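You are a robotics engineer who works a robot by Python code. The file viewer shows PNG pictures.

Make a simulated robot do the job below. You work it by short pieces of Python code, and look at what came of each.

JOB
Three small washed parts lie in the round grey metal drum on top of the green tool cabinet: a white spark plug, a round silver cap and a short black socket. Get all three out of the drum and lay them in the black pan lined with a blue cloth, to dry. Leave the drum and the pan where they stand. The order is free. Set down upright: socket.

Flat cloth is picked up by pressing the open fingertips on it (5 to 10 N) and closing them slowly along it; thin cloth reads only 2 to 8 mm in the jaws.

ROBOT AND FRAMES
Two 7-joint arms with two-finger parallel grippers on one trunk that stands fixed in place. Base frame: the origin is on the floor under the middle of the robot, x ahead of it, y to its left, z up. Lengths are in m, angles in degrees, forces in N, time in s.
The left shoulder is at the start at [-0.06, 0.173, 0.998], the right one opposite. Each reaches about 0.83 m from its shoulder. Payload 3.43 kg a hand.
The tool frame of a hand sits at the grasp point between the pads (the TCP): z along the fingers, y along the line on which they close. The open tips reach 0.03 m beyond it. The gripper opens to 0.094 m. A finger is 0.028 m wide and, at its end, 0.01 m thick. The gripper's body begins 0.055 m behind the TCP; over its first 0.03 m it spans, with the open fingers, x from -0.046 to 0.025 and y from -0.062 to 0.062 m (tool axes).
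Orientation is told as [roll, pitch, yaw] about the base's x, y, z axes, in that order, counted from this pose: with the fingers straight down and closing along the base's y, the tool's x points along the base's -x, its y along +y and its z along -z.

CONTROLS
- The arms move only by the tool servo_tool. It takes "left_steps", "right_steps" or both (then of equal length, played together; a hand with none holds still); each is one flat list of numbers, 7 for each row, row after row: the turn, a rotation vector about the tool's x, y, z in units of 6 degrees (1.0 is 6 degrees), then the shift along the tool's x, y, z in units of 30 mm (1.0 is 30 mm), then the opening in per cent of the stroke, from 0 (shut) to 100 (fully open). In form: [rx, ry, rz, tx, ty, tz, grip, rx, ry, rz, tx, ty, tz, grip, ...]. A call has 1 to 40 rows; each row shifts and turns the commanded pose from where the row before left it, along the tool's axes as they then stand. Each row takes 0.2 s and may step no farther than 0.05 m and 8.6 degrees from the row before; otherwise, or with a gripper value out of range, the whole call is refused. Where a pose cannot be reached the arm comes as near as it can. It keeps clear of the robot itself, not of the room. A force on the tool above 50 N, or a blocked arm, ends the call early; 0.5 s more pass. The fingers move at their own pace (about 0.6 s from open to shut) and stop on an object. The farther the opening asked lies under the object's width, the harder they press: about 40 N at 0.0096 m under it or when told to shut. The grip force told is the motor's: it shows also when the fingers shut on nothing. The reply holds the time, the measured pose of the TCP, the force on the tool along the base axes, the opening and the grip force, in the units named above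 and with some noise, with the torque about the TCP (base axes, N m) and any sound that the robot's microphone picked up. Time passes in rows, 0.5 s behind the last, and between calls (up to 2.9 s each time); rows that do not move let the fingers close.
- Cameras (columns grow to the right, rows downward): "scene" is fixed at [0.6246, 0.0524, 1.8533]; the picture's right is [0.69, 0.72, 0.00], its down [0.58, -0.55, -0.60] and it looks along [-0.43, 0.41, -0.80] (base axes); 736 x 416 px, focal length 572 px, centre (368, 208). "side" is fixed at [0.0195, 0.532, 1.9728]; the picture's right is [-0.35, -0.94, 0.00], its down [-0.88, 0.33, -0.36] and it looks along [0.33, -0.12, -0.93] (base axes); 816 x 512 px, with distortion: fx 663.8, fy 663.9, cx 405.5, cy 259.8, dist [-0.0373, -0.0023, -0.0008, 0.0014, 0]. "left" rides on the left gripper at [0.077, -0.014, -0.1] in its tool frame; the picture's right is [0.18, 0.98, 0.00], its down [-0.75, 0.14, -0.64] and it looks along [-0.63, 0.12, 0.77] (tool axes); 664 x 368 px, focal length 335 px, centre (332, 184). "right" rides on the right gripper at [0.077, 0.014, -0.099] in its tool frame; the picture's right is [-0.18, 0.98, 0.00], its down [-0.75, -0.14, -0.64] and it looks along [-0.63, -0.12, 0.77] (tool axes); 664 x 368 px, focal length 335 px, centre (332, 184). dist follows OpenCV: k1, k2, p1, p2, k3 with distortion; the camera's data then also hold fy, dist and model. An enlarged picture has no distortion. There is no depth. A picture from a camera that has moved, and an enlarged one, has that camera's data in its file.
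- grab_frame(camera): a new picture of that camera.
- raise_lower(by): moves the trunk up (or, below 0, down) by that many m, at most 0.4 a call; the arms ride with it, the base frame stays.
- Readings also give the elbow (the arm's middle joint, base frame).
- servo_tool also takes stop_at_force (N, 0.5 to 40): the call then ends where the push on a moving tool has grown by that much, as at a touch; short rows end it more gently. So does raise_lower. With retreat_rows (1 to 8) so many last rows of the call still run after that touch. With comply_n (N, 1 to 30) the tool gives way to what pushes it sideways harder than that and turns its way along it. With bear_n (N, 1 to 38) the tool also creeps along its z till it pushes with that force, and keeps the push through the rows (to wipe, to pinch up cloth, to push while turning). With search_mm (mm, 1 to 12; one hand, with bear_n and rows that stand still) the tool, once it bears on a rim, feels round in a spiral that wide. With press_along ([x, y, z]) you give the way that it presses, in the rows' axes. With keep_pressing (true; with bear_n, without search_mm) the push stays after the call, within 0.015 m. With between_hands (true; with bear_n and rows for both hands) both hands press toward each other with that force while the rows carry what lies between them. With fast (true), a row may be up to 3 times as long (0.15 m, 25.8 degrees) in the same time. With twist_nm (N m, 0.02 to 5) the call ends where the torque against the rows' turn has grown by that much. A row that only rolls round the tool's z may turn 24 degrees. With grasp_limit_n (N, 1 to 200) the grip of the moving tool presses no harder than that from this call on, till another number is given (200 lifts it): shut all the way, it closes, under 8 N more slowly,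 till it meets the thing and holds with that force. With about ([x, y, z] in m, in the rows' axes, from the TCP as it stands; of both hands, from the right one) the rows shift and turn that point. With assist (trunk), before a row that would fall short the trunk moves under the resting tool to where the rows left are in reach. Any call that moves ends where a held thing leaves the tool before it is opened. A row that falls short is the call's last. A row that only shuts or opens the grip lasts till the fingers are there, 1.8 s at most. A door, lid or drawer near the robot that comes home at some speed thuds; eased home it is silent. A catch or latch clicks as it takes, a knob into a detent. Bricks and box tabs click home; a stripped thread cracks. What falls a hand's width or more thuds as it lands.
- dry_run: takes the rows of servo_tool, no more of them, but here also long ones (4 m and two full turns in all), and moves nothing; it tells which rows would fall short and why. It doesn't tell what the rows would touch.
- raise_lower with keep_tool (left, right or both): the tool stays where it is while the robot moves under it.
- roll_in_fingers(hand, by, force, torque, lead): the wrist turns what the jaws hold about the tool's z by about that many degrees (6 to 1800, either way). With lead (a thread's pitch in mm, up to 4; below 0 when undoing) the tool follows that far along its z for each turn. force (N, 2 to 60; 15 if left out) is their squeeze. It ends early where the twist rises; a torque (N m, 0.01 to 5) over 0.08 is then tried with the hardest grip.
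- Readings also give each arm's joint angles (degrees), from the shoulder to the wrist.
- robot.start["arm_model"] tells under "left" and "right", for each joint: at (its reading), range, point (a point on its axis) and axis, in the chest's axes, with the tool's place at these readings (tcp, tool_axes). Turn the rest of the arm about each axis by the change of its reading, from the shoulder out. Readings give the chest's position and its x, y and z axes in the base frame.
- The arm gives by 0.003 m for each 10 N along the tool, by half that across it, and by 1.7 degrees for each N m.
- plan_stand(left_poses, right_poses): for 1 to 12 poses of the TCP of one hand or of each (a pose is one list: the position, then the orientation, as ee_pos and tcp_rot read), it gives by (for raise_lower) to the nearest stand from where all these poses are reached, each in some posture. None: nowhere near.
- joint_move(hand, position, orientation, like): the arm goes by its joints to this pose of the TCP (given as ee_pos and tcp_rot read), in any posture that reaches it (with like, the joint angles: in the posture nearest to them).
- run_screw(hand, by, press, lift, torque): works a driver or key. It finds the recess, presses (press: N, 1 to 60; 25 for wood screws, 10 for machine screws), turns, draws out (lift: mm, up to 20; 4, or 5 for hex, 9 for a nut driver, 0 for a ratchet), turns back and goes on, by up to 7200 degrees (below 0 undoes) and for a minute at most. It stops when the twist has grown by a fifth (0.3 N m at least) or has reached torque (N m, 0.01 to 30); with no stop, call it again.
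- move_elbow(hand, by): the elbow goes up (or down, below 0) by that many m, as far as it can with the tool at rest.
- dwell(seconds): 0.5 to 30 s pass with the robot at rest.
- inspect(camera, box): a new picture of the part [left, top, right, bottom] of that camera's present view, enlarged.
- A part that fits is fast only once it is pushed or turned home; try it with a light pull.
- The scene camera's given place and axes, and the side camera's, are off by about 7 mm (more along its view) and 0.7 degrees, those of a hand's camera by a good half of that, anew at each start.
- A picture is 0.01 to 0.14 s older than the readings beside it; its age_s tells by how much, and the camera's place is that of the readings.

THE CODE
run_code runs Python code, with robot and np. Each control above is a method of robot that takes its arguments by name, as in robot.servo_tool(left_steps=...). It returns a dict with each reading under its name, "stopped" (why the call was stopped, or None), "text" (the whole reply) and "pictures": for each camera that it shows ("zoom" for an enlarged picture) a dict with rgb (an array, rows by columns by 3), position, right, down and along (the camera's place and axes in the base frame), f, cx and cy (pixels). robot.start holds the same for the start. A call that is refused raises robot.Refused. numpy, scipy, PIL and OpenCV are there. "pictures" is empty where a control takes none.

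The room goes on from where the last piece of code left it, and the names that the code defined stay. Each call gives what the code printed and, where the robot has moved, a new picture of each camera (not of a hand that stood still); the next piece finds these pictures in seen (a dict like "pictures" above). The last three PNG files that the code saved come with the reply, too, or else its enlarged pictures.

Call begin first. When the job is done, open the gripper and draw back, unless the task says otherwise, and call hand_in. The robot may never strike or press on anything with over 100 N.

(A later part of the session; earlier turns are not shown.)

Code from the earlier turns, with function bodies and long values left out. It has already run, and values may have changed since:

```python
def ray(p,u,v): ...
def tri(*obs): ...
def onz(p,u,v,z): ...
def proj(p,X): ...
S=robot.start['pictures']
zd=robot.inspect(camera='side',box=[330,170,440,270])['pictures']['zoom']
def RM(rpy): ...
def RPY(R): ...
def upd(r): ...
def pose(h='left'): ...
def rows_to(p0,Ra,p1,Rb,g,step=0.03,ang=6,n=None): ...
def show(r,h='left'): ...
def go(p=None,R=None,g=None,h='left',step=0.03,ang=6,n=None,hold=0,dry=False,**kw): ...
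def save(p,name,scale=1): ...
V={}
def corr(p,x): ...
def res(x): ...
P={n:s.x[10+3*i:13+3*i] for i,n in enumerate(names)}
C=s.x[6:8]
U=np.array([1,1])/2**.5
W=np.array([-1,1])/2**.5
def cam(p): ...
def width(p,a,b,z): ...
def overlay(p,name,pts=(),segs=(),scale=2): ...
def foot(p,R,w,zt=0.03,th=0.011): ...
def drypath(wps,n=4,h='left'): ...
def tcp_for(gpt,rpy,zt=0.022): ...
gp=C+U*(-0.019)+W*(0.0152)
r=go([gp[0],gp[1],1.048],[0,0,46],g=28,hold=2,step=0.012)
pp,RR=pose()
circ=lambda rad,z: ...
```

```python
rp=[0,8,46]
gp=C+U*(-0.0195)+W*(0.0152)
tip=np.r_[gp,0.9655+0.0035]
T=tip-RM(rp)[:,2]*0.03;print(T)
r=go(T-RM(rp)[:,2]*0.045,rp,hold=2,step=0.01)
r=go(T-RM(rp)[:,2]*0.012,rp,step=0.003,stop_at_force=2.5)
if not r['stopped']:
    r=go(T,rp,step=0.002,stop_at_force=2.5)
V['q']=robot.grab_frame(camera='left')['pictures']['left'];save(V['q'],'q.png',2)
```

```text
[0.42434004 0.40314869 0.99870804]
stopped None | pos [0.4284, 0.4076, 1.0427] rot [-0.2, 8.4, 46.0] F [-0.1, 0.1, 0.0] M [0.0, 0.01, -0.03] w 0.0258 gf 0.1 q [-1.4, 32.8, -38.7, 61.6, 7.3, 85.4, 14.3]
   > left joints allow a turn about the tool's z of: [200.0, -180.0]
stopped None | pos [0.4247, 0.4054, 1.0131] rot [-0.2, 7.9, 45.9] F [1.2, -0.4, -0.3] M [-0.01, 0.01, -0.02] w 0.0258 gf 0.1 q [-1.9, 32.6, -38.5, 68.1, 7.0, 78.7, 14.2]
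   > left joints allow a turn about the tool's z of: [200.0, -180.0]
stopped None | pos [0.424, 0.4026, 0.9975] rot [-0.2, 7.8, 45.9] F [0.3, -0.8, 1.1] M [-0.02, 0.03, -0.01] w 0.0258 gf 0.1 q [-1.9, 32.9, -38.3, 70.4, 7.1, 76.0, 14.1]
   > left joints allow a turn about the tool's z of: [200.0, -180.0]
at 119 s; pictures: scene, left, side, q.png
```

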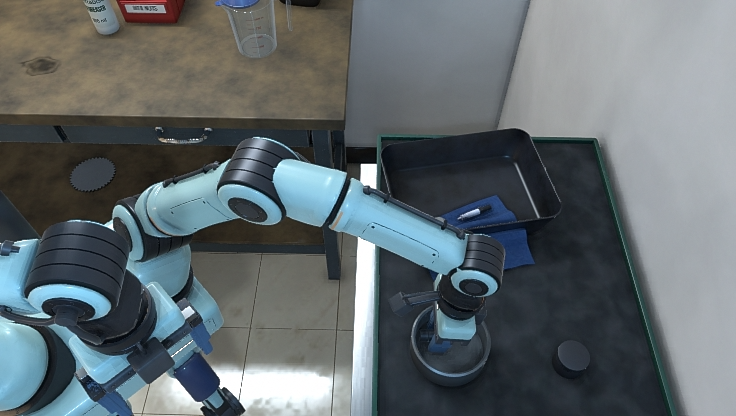

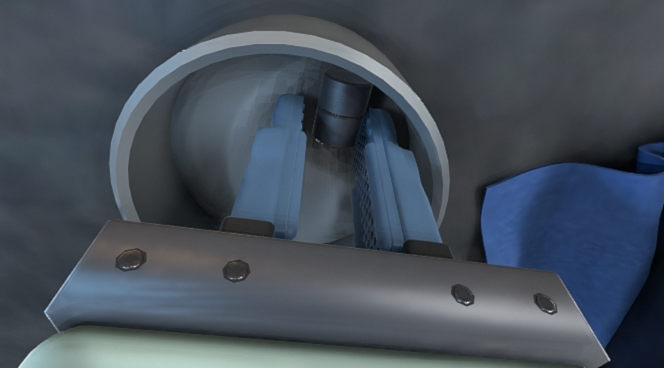

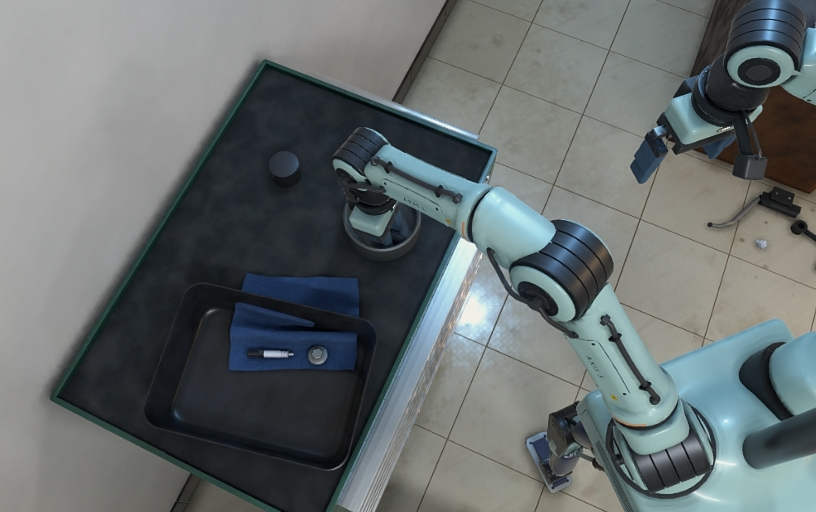

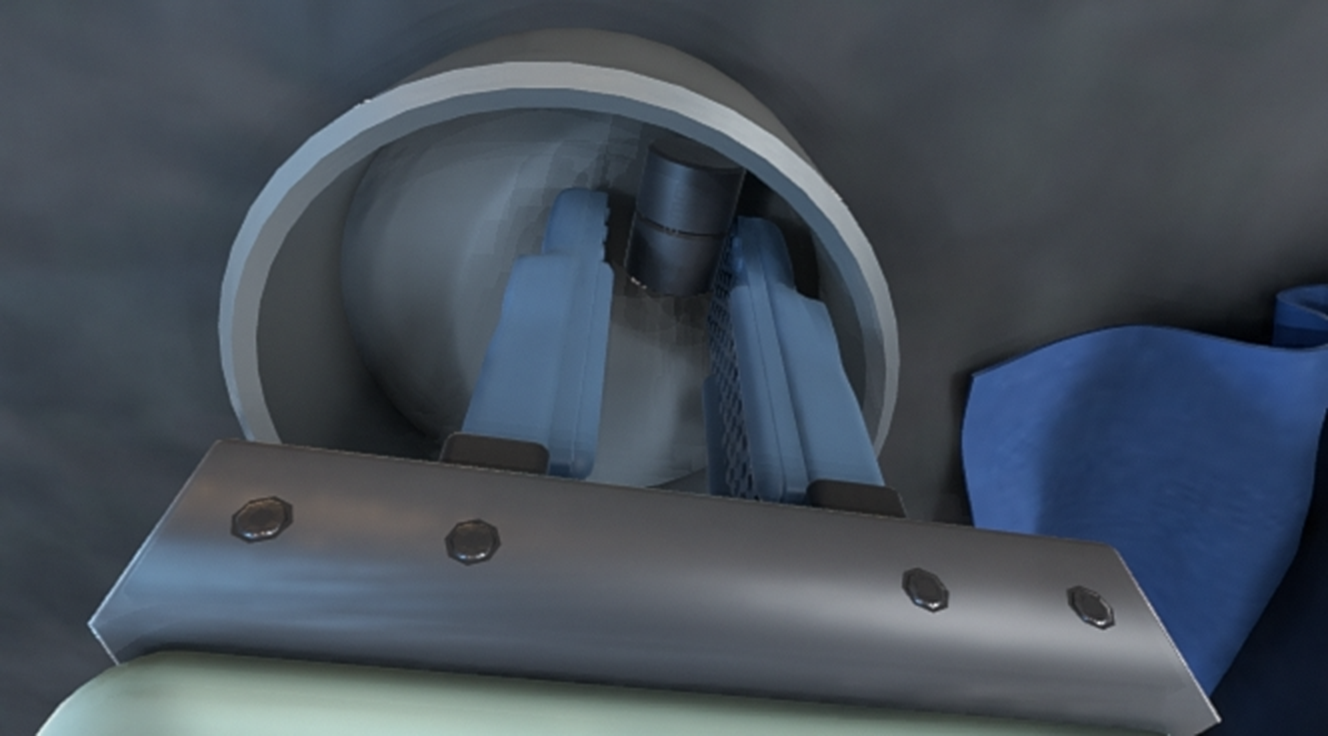

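```python
r=go(g=0,hold=4,grasp_limit_n=18)
zg=r['left_ee_pos'][2]
if 0.015<r['left_grip_width']<0.021:
    r=go([0.43,0.403,zg+0.006],rp,step=0.003)
    r=go([C[0]+0.003,C[1]+0.003,zg+0.015],rp,step=0.005,hold=1)
    V['r']=robot.grab_frame(camera='left')['pictures']['left'];save(V['r'],'r.png',2)
    a=np.array([np.cos(np.radians(-60)),np.sin(np.radians(-60))])
    q=C+a*(-0.008+0.004)
    go([q[0],q[1],zg+0.015],[0,8,-60],dry=True)
```

```text
stopped None | pos [0.4243, 0.4022, 0.9974] rot [0.2, 7.9, 46.0] F [-0.6, 1.1, 0.0] M [0.01, 0.0, 0.0] w 0.0186 gf 15.6 q [-2.1, 33.2, -38.4, 70.1, 6.9, 76.2, 14.4]
   > left joints allow a turn about the tool's z of: [200.0, -180.0]
stopped None | pos [0.4295, 0.4029, 1.0026] rot [-0.3, 7.7, 46.0] F [0.0, 0.0, 0.3] M [-0.03, 0.04, 0.01] w 0.0186 gf 15.0 q [-1.5, 33.7, -38.1, 67.7, 7.4, 77.9, 14.4]
   > left joints allow a turn about the tool's z of: [200.0, -180.0]
stopped None | pos [0.4483, 0.406, 1.0131] rot [0.2, 7.8, 46.1] F [-0.4, -0.5, -0.3] M [-0.02, -0.02, 0.0] w 0.0186 gf 15.2 q [0.7, 37.7, -37.3, 58.5, 8.6, 83.3, 15.1]
   > left joints allow a turn about the tool's z of: [200.0, -170.0]
every row is in reach
at 123 s; pictures: scene, left, side, r.png
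```

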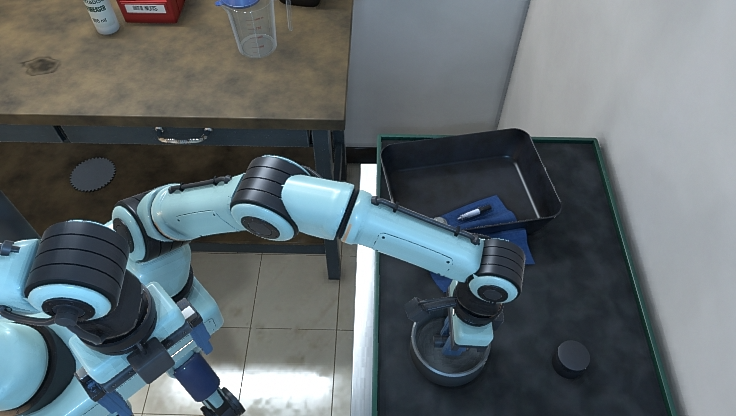

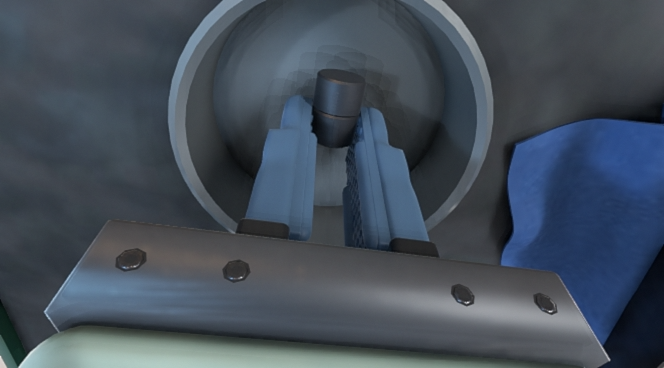

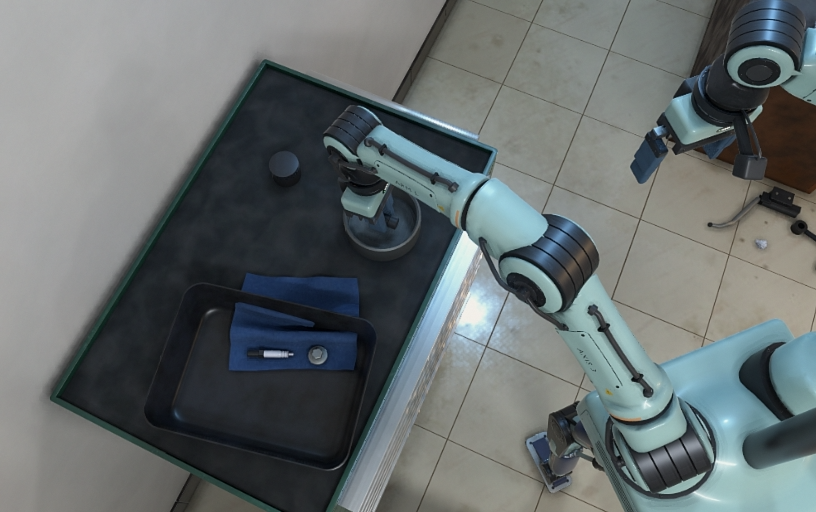

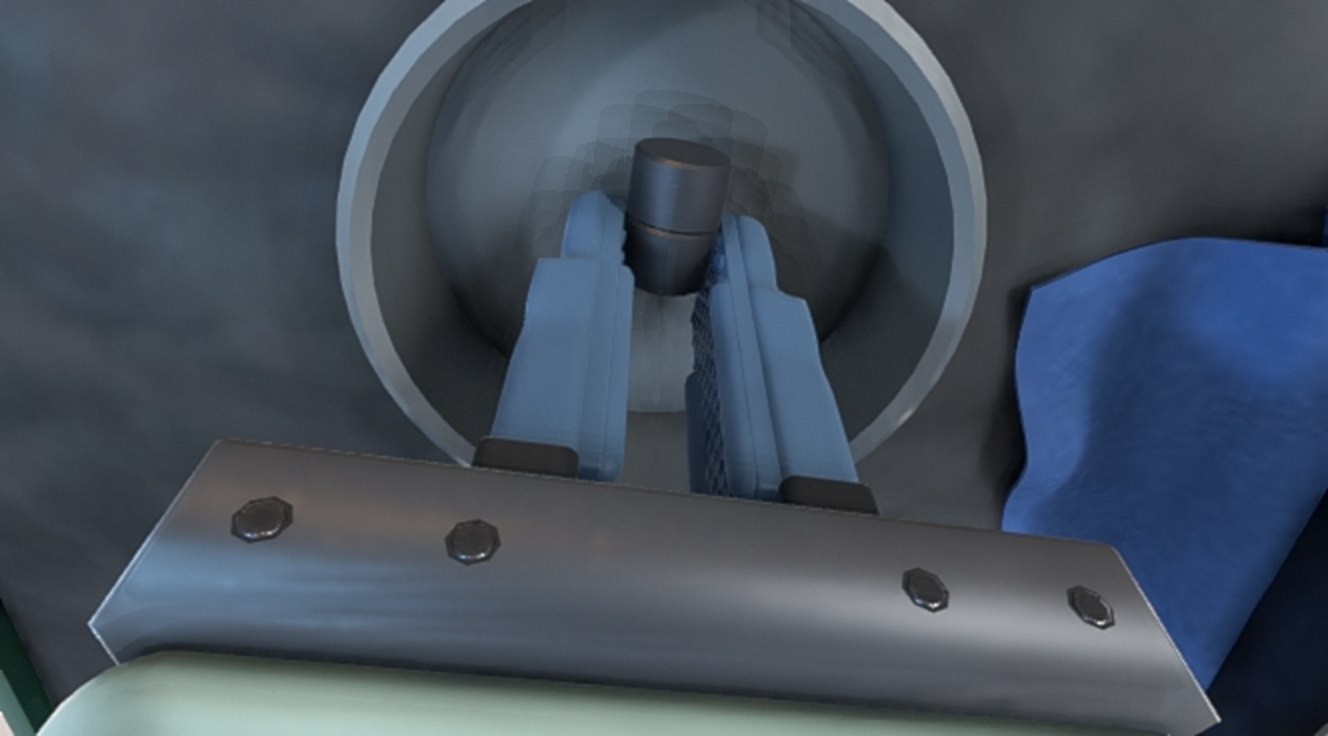

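```python
q=C+a*0.001
r=go([q[0],q[1],zg+0.015],[0,8,-60],ang=4,hold=2)
r=go([q[0],q[1],zg-0.004],[0,8,-60],step=0.0015,stop_at_force=2.0)
V['s']=robot.grab_frame(camera='left')['pictures']['left'];save(V['s'],'s.png',2)
```

```text
stopped None | pos [0.4488, 0.4029, 1.0128] rot [-0.3, 7.9, -60.1] F [-0.1, 0.1, 0.6] M [0.02, -0.01, 0.0] w 0.0186 gf 15.4 q [3.3, 30.6, -19.3, 68.8, -16.1, 73.3, -75.6]
   > left joints allow a turn about the tool's z of: [100.0, -280.0]
stopped stopped in row 14 (left hand): the force on the tool changed by as much as was asked; the commanded pose now lies on the row's line, as far along as the tool got | pos [0.4463, 0.4021, 0.9983] rot [-0.3, 7.8, -60.0] F [-1.0, 0.7, 0.9] M [0.01, -0.01, -0.02] w 0.0186 gf 14.8 q [2.0, 31.3, -22.1, 71.2, -14.4, 70.3, -76.2]
   > left joints allow a turn about the tool's z of: [100.0, -270.0]
   > stopped in row 14 (left hand): the force on the tool changed by as much as was asked; the commanded pose now lies on the row's line, as far along as the tool got
at 132 s; pictures: scene, left, side, s.png
```

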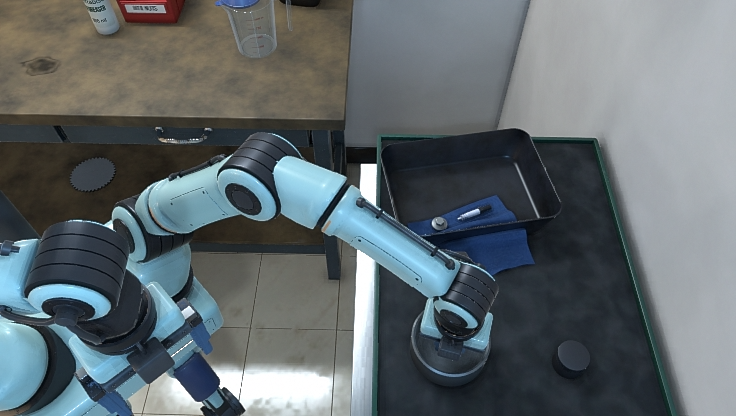

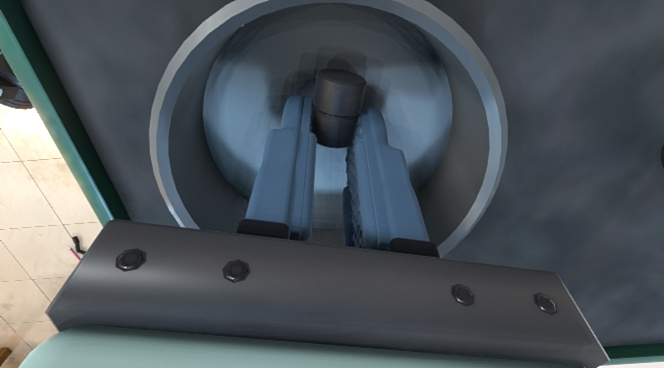

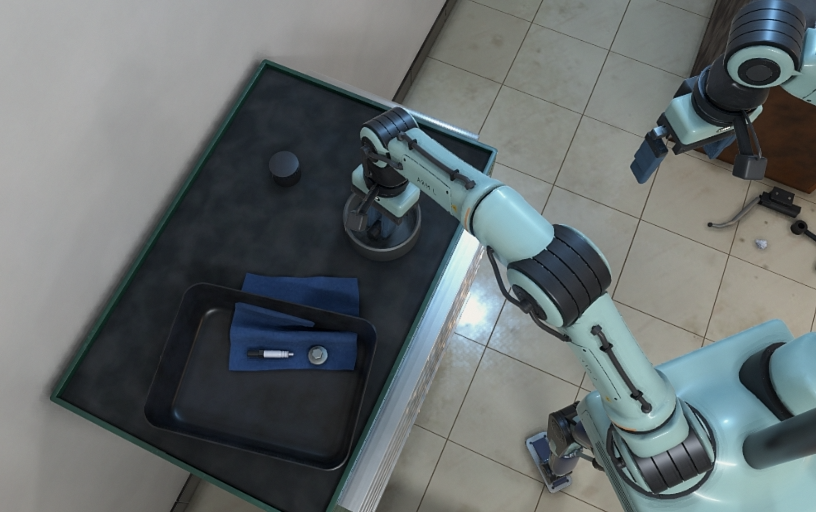

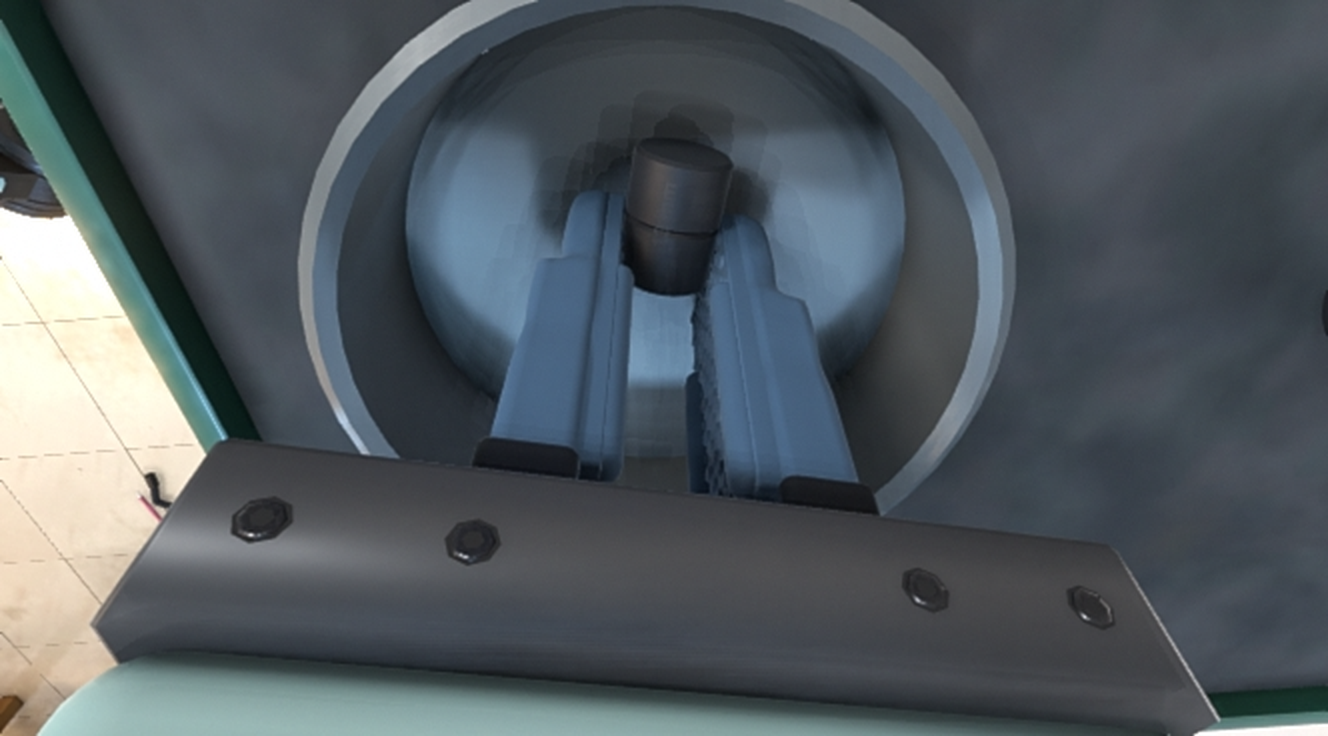

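```python
r=go(g=24,hold=5)
r=go(g=30,hold=5)
pp,RR=pose()
r=go([pp[0],pp[1],1.06],[0,8,-60],step=0.008,hold=2)
r=go([0.445,0.41,1.07],[0,0,30],hold=2,g=60)
V['t']=robot.grab_frame(camera='left')['pictures']['left']
u,v=proj(cam(V['t']),np.r_[C-a*0.015,0.975]);print(u,v)
V['tz']=robot.inspect(camera='left',box=[u-70,max(0,v-40),u+70,max(0,v-40)+80])['pictures']['zoom'];save(V['tz'],'tz.png',2)
r=go([0.445,0.405,1.07],[0,0,120],hold=2)
V['u']=robot.grab_frame(camera='left')['pictures']['left']
u,v=proj(cam(V['u']),np.r_[C-a*0.015,0.975]);print(u,v)
V['uz']=robot.inspect(camera='left',box=[u-70,max(0,v-40),u+70,max(0,v-40)+80])['pictures']['zoom'];save(V['uz'],'uz.png',2)
```

```text
stopped None | pos [0.4461, 0.4019, 0.9983] rot [0.0, 8.1, -60.0] F [0.2, 0.2, 0.4] M [0.01, 0.01, 0.01] w 0.0226 gf 0.1 q [1.6, 30.9, -22.3, 71.9, -14.8, 69.6, -75.8]
   > left joints allow a turn about the tool's z of: [100.0, -270.0]
stopped None | pos [0.4461, 0.4019, 0.9983] rot [0.0, 8.1, -60.0] F [0.2, -0.8, 0.5] M [0.02, 0.0, 0.01] w 0.0285 gf 0.1 q [1.6, 30.9, -22.3, 71.9, -14.8, 69.6, -75.8]
   > left joints allow a turn about the tool's z of: [100.0, -270.0]
stopped None | pos [0.445, 0.4023, 1.0603] rot [0.0, 8.1, -60.0] F [1.6, -0.4, 0.4] M [-0.01, -0.04, 0.0] w 0.0285 gf 0.0 q [0.3, 28.6, -21.8, 64.3, -15.3, 79.7, -77.1]
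   > left joints allow a turn about the tool's z of: [100.0, -280.0]
stopped None | pos [0.445, 0.4108, 1.0691] rot [-0.5, -0.2, 30.2] F [0.0, 0.4, 0.1] M [0.02, 0.01, 0.0] w 0.0565 gf 0.1 q [-3.0, 29.1, -34.8, 62.2, 0.7, 79.9, 2.9]
   > left joints allow a turn about the tool's z of: [190.0, -190.0]
348.78504544372214 68.95910733028374
stopped None | pos [0.4458, 0.4061, 1.0699] rot [0.1, -0.3, 120.0] F [0.1, -0.3, 0.3] M [0.02, 0.0, 0.02] w 0.0565 gf 0.0 q [-13.4, 34.0, -55.0, 62.3, 12.9, 81.2, 86.2]
   > left joints allow a turn about the tool's z of: [280.0, -100.0]
327.5308812070261 88.37533249801999
at 145 s; pictures: scene, left, side, tz.png, uz.png
```

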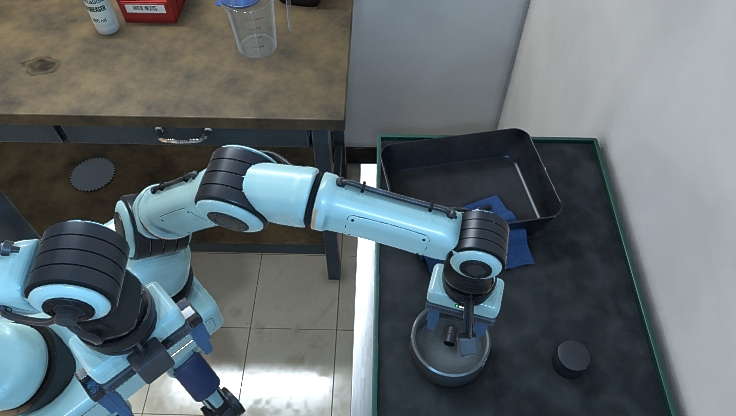

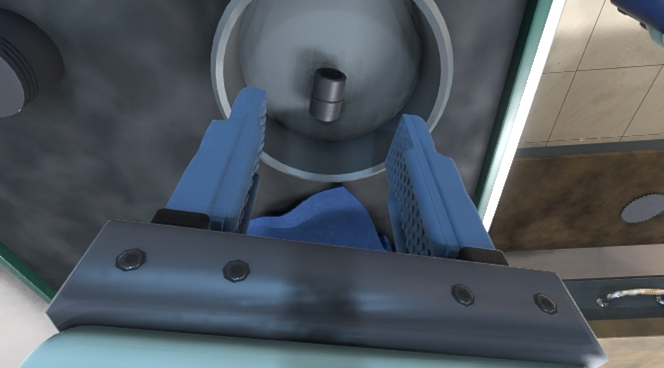

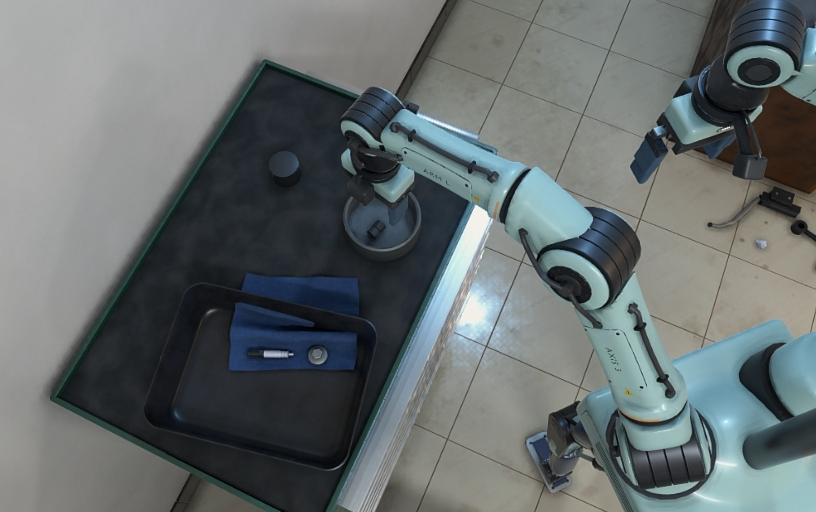

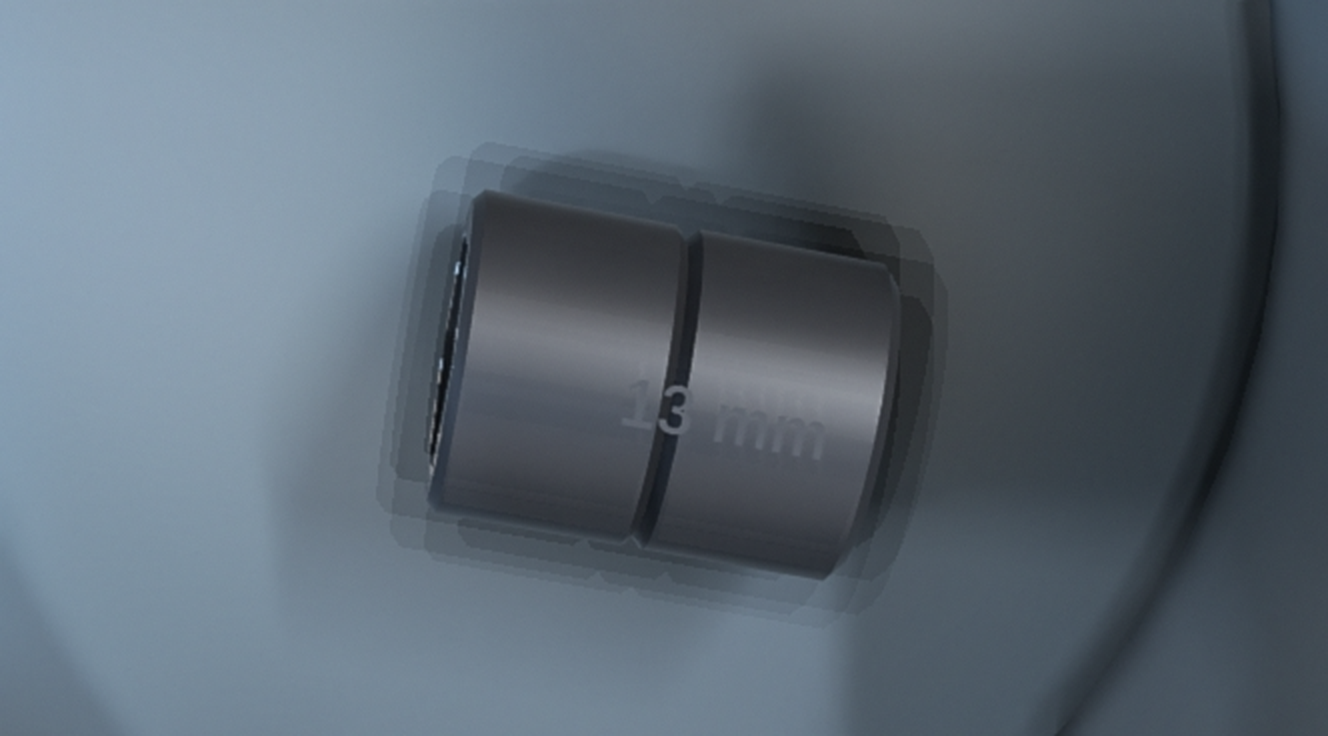

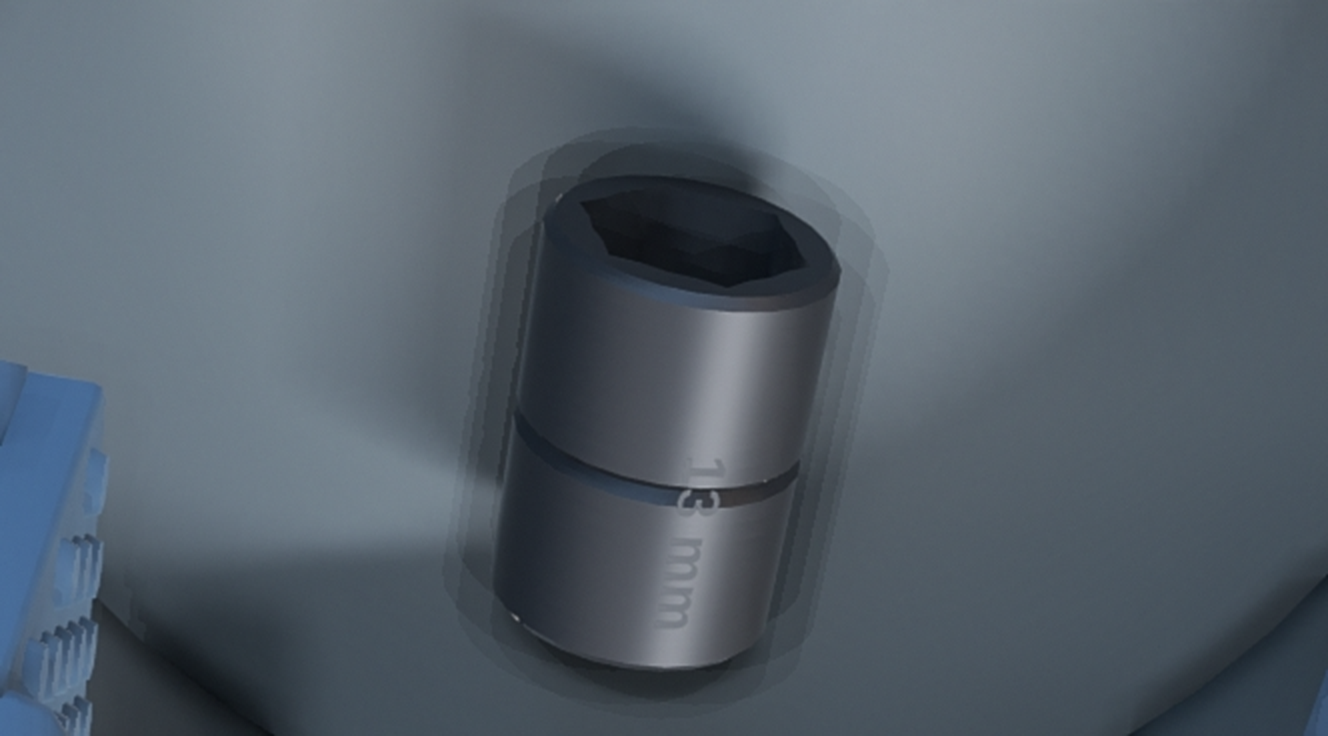

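```python
tz,uz=cam(V['tz']),cam(V['uz'])
H,e1=tri((tz,451/2,352/2),(uz,692/2,237/2));print(H,e1)
za=0.9655+0.0095
for z in (za,H[2]):
    print(z,'hex',onz(tz,451/2,352/2,z),onz(uz,692/2,237/2,z),'bottom',onz(tz,866/2,424/2,z),onz(uz,632/2,598/2,z))
Hs=(onz(tz,451/2,352/2,za)+onz(uz,692/2,237/2,za))/2
Bs=(onz(tz,866/2,424/2,za)+onz(uz,632/2,598/2,za))/2
a=(Hs-Bs)[:2];L=np.linalg.norm(a);a/=L;ay=np.degrees(np.arctan2(a[1],a[0]));print('L',L,'yaw',ay,'s0',(Bs[:2]-C)@a,'lat',(Bs[:2]-C)@np.array([-a[1],a[0]]))
psi=ay+180;rp=[0,-40,psi];Rp=RM(rp)
A=np.r_[Bs[:2]+a*0.0245,0.9655+0.0005]
T=A-Rp@np.array([0.014,0,0.03]);print('T',T)
print(drypath([(T+[0,0,0.09],rp),(T,rp)],n=8))
```

```text
[0.4447 0.405  0.982 ] [0.0011, 0.0011]
0.975 hex [0.4465 0.4055 0.975 ] [0.4429 0.4083 0.975 ] bottom [0.4327 0.4283 0.975 ] [0.4292 0.4306 0.975 ]
0.982 hex [0.4444 0.4038 0.982 ] [0.4447 0.4061 0.982 ] bottom [0.4311 0.4258 0.982 ] [0.4316 0.4276 0.982 ]
L 0.02641145584779449 yaw -58.62699485989152 s0 -0.030247026935109313 lat 0.0008438962693054859
T [0.44816076 0.40122435 0.99798036]
every row is in reach
at 145 s; pictures: scene, side
```

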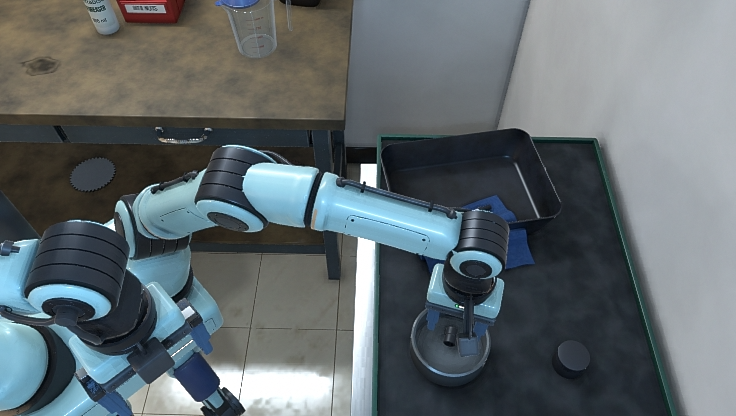

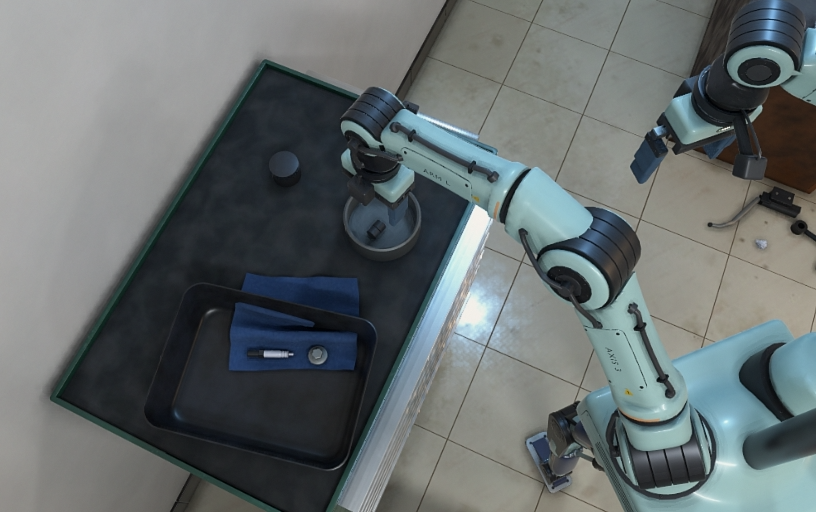

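```python
lat=np.array([-a[1],a[0]])
psi=120.7;a=np.array([np.cos(np.radians(psi+180)),np.sin(np.radians(psi+180))]);lat=np.array([-a[1],a[0]])
rp=[0,-40,psi];Rp=RM(rp)
A=np.r_[C+a*(-0.0045)+lat*0.0003,0.9655+0.0005]
T=A-Rp@np.array([0.014,0,0.03]);print('T',T)
r=go(T+[0,0,0.085],rp,g=32,ang=4,hold=2)
r=go(T+[0,0,0.05],rp,step=0.008,hold=2)
V['v']=robot.grab_frame(camera='left')['pictures']['left'];save(V['v'],'v.png',2)
z=robot.inspect(camera='scene',box=[380,260,580,416])['pictures']['zoom'];save(z,'sz.png',1.5)
```

```text
T [0.44830656 0.39984888 0.99798036]
stopped None | pos [0.4477, 0.3984, 1.0828] rot [0.6, -40.0, 120.4] F [-0.4, -0.4, 0.2] M [-0.03, 0.02, 0.03] w 0.03 gf 0.0 q [-24.1, 51.0, -67.3, 55.4, -9.8, 88.1, 97.2]
   > left joints allow a turn about the tool's z of: [290.0, 0.0]
stopped None | pos [0.449, 0.4009, 1.0491] rot [-0.1, -40.2, 121.0] F [-0.9, 0.0, 0.6] M [0.01, 0.0, -0.01] w 0.03 gf 0.0 q [-23.7, 51.6, -64.4, 60.6, -11.3, 82.7, 101.1]
   > left joints allow a turn about the tool's z of: [290.0, 0.0]
at 149 s; pictures: scene, left, side, v.png, sz.png
```

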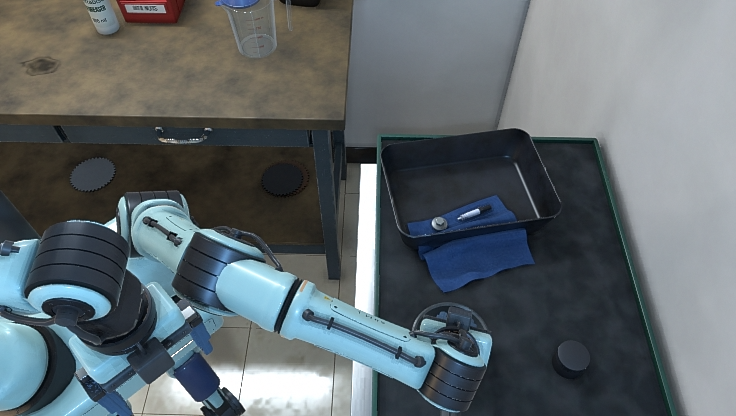

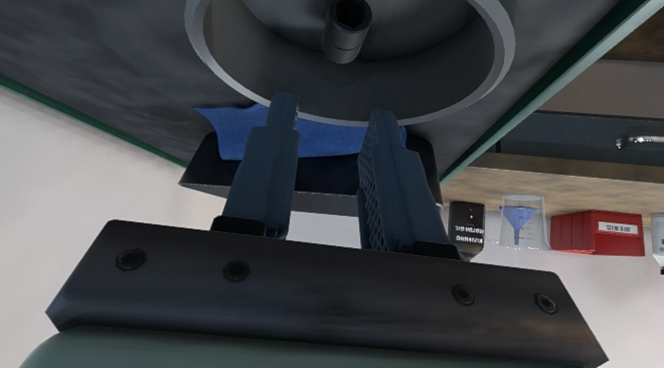

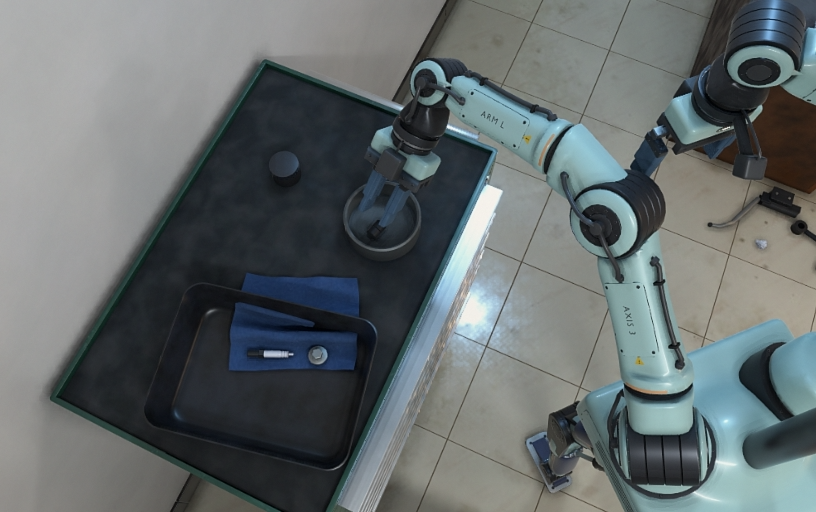

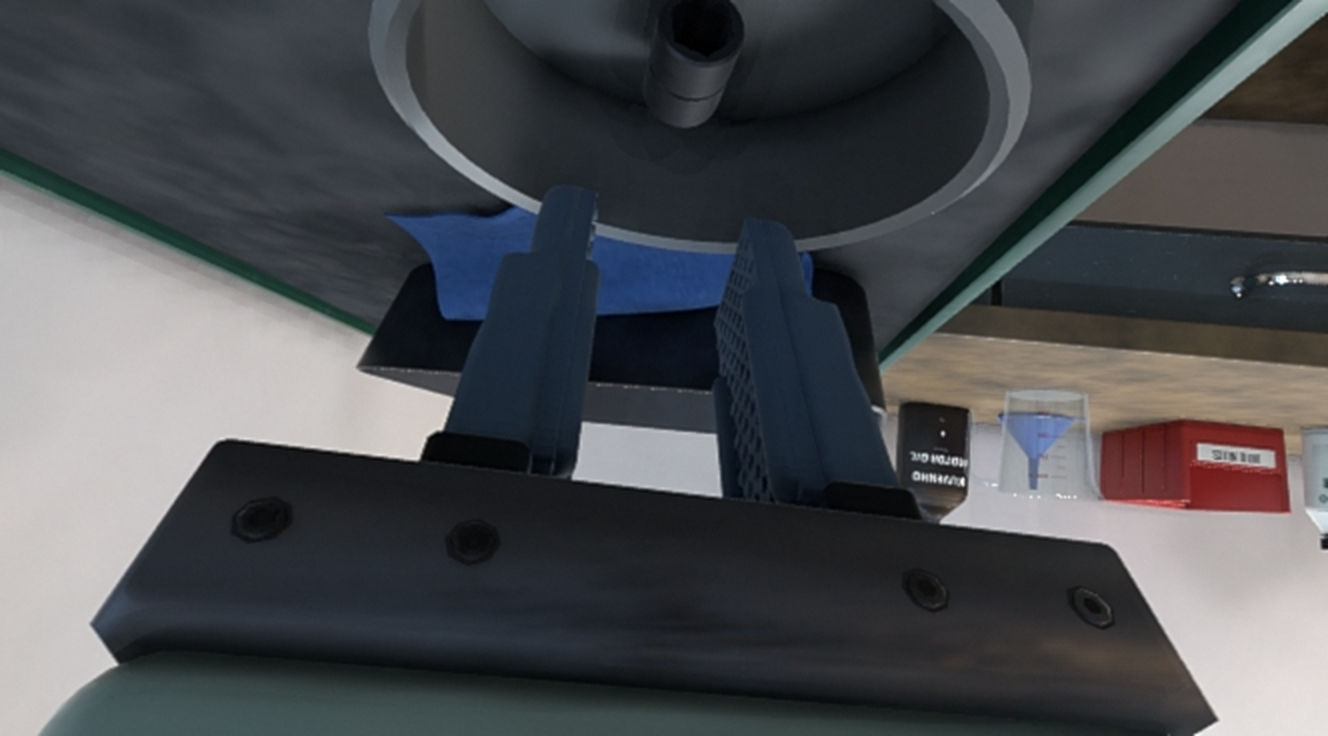

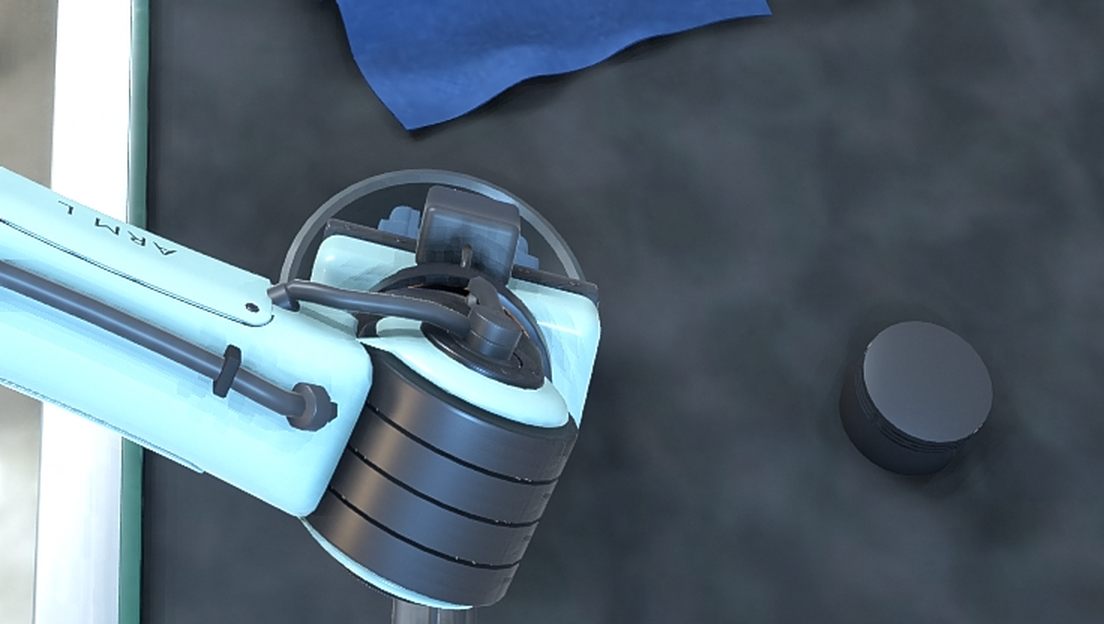

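```python
pv=cam(V['v']);print('hex from this view',onz(pv,700/2,27/2,0.975),(onz(pv,700/2,27/2,0.975)[:2]-C)@np.c_[a,lat])
r=go(T+[0,0,0.02],rp,step=0.003,stop_at_force=2.5)
V['w']=robot.grab_frame(camera='left')['pictures']['left'];save(V['w'],'w.png',2)
if not r['stopped']:
    r=go(T+[0,0,-0.005],rp,step=0.0015,stop_at_force=2.0)
z=robot.inspect(camera='side',box=[320,150,460,270])['pictures']['zoom'];save(z,'sz.png',1.5)
```

```text
hex from this view [0.4417 0.4096 0.975 ] [-0.00769845 -0.00040231]
stopped None | pos [0.4471, 0.3988, 1.0185] rot [-0.3, -39.8, 120.6] F [0.3, -0.6, 0.1] M [0.0, 0.03, 0.01] w 0.03 gf 0.1 q [-22.4, 50.8, -58.8, 64.8, -14.9, 78.4, 105.5]
   > left joints allow a turn about the tool's z of: [300.0, 0.0]
stopped stopped in row 16 (left hand): the force on the tool changed by as much as was asked; the commanded pose now lies on the row's line, as far along as the tool got | pos [0.4492, 0.3988, 0.9975] rot [-0.3, -39.8, 120.5] F [0.4, -0.4, 0.8] M [0.02, 0.02, -0.03] w 0.03 gf 0.1 q [-21.5, 52.3, -58.2, 65.8, -14.4, 76.2, 106.5]
   > left joints allow a turn about the tool's z of: [300.0, 0.0]
   > stopped in row 16 (left hand): the force on the tool changed by as much as was asked; the commanded pose now lies on the row's line, as far along as the tool got
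at 156 s; pictures: scene, left, side, w.png, sz.png
```

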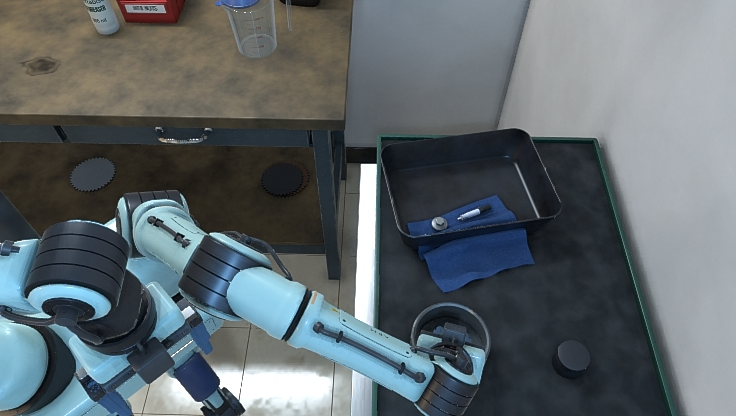

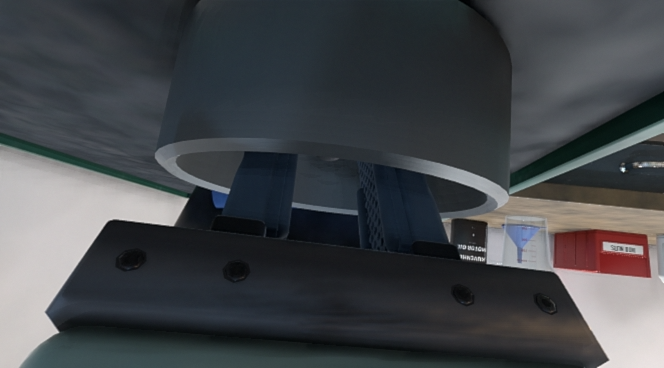

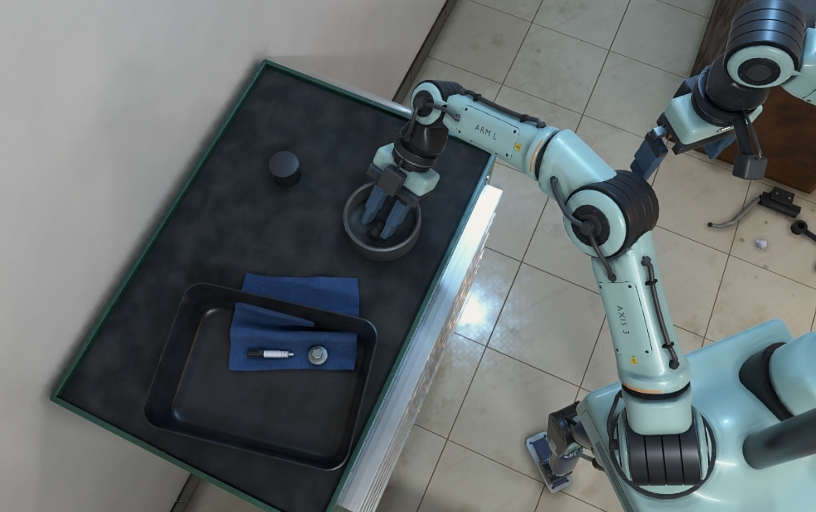

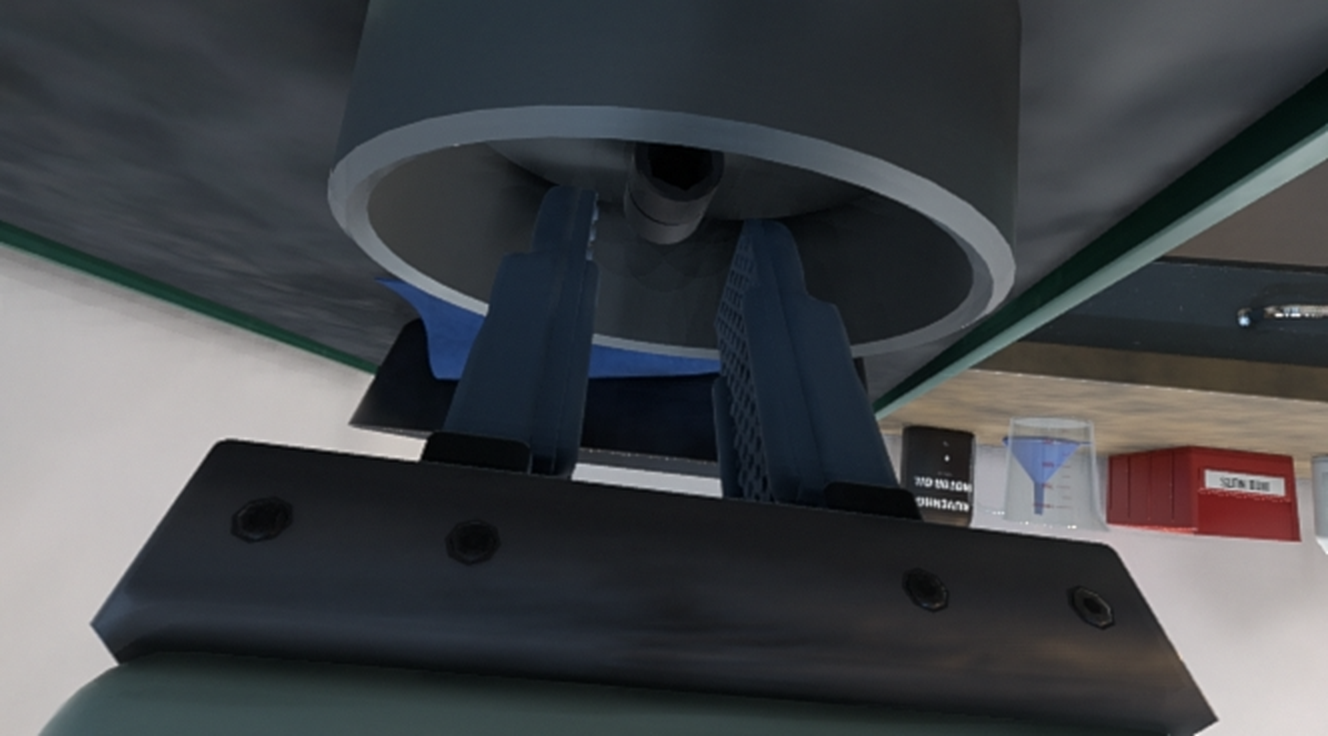

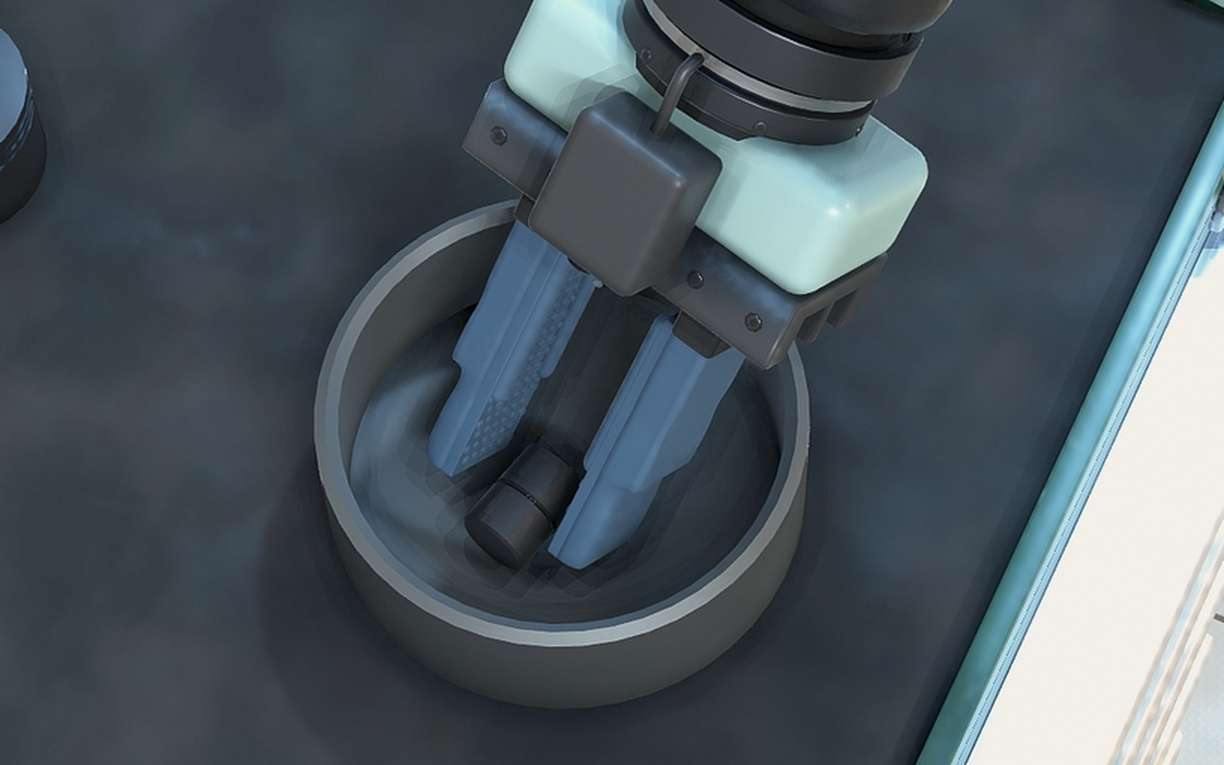

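```python
u,v=proj(S['side'],[0.44,0.42,0.975])
z=robot.inspect(camera='side',box=[352,205,400,250])['pictures']['zoom'];V['sz']=z
pp,RR=pose()
segs=[]
for s_ in(-1,1):
    c=[pp+RR@np.array([x,s_*0.015,zz]) for x,zz in[(-0.014,0),(-0.014,0.03),(0.014,0.03),(0.014,0)]]
    segs+=[(c[i],c[i+1]) for i in range(3)]
def ring(cen,ax,rad=0.0095):
    ax=np.array(ax)/np.linalg.norm(ax);e1=np.cross(ax,[0,0,1]) if abs(ax[2])<0.9 else np.cross(ax,[1,0,0]);e1/=np.linalg.norm(e1);e2=np.cross(ax,e1)
    pts=[cen+rad*(np.cos(t)*e1+np.sin(t)*e2) for t in np.linspace(0,2*np.pi,25)]
    return list(zip(pts[:-1],pts[1:]))
a3=np.r_[a,0]
segs2=ring(np.r_[C-0.030*a,0.975],a3)+ring(np.r_[C-0.004*a,0.975],a3)
# shift by the side camera's bias, found on the cap's top at the start
zb=dict(z);o,d=ray(zd,312,286);X=P['cap']-np.array([0,0,0.0015]);zb['position']=z['position']+(X-(o+d*((X-o)@d)))
overlay(zb,'sz.png',segs=segs+segs2,scale=2);save(z,'sz0.png',2)
```

```text
at 156 s; pictures: sz.png, sz0.png
```

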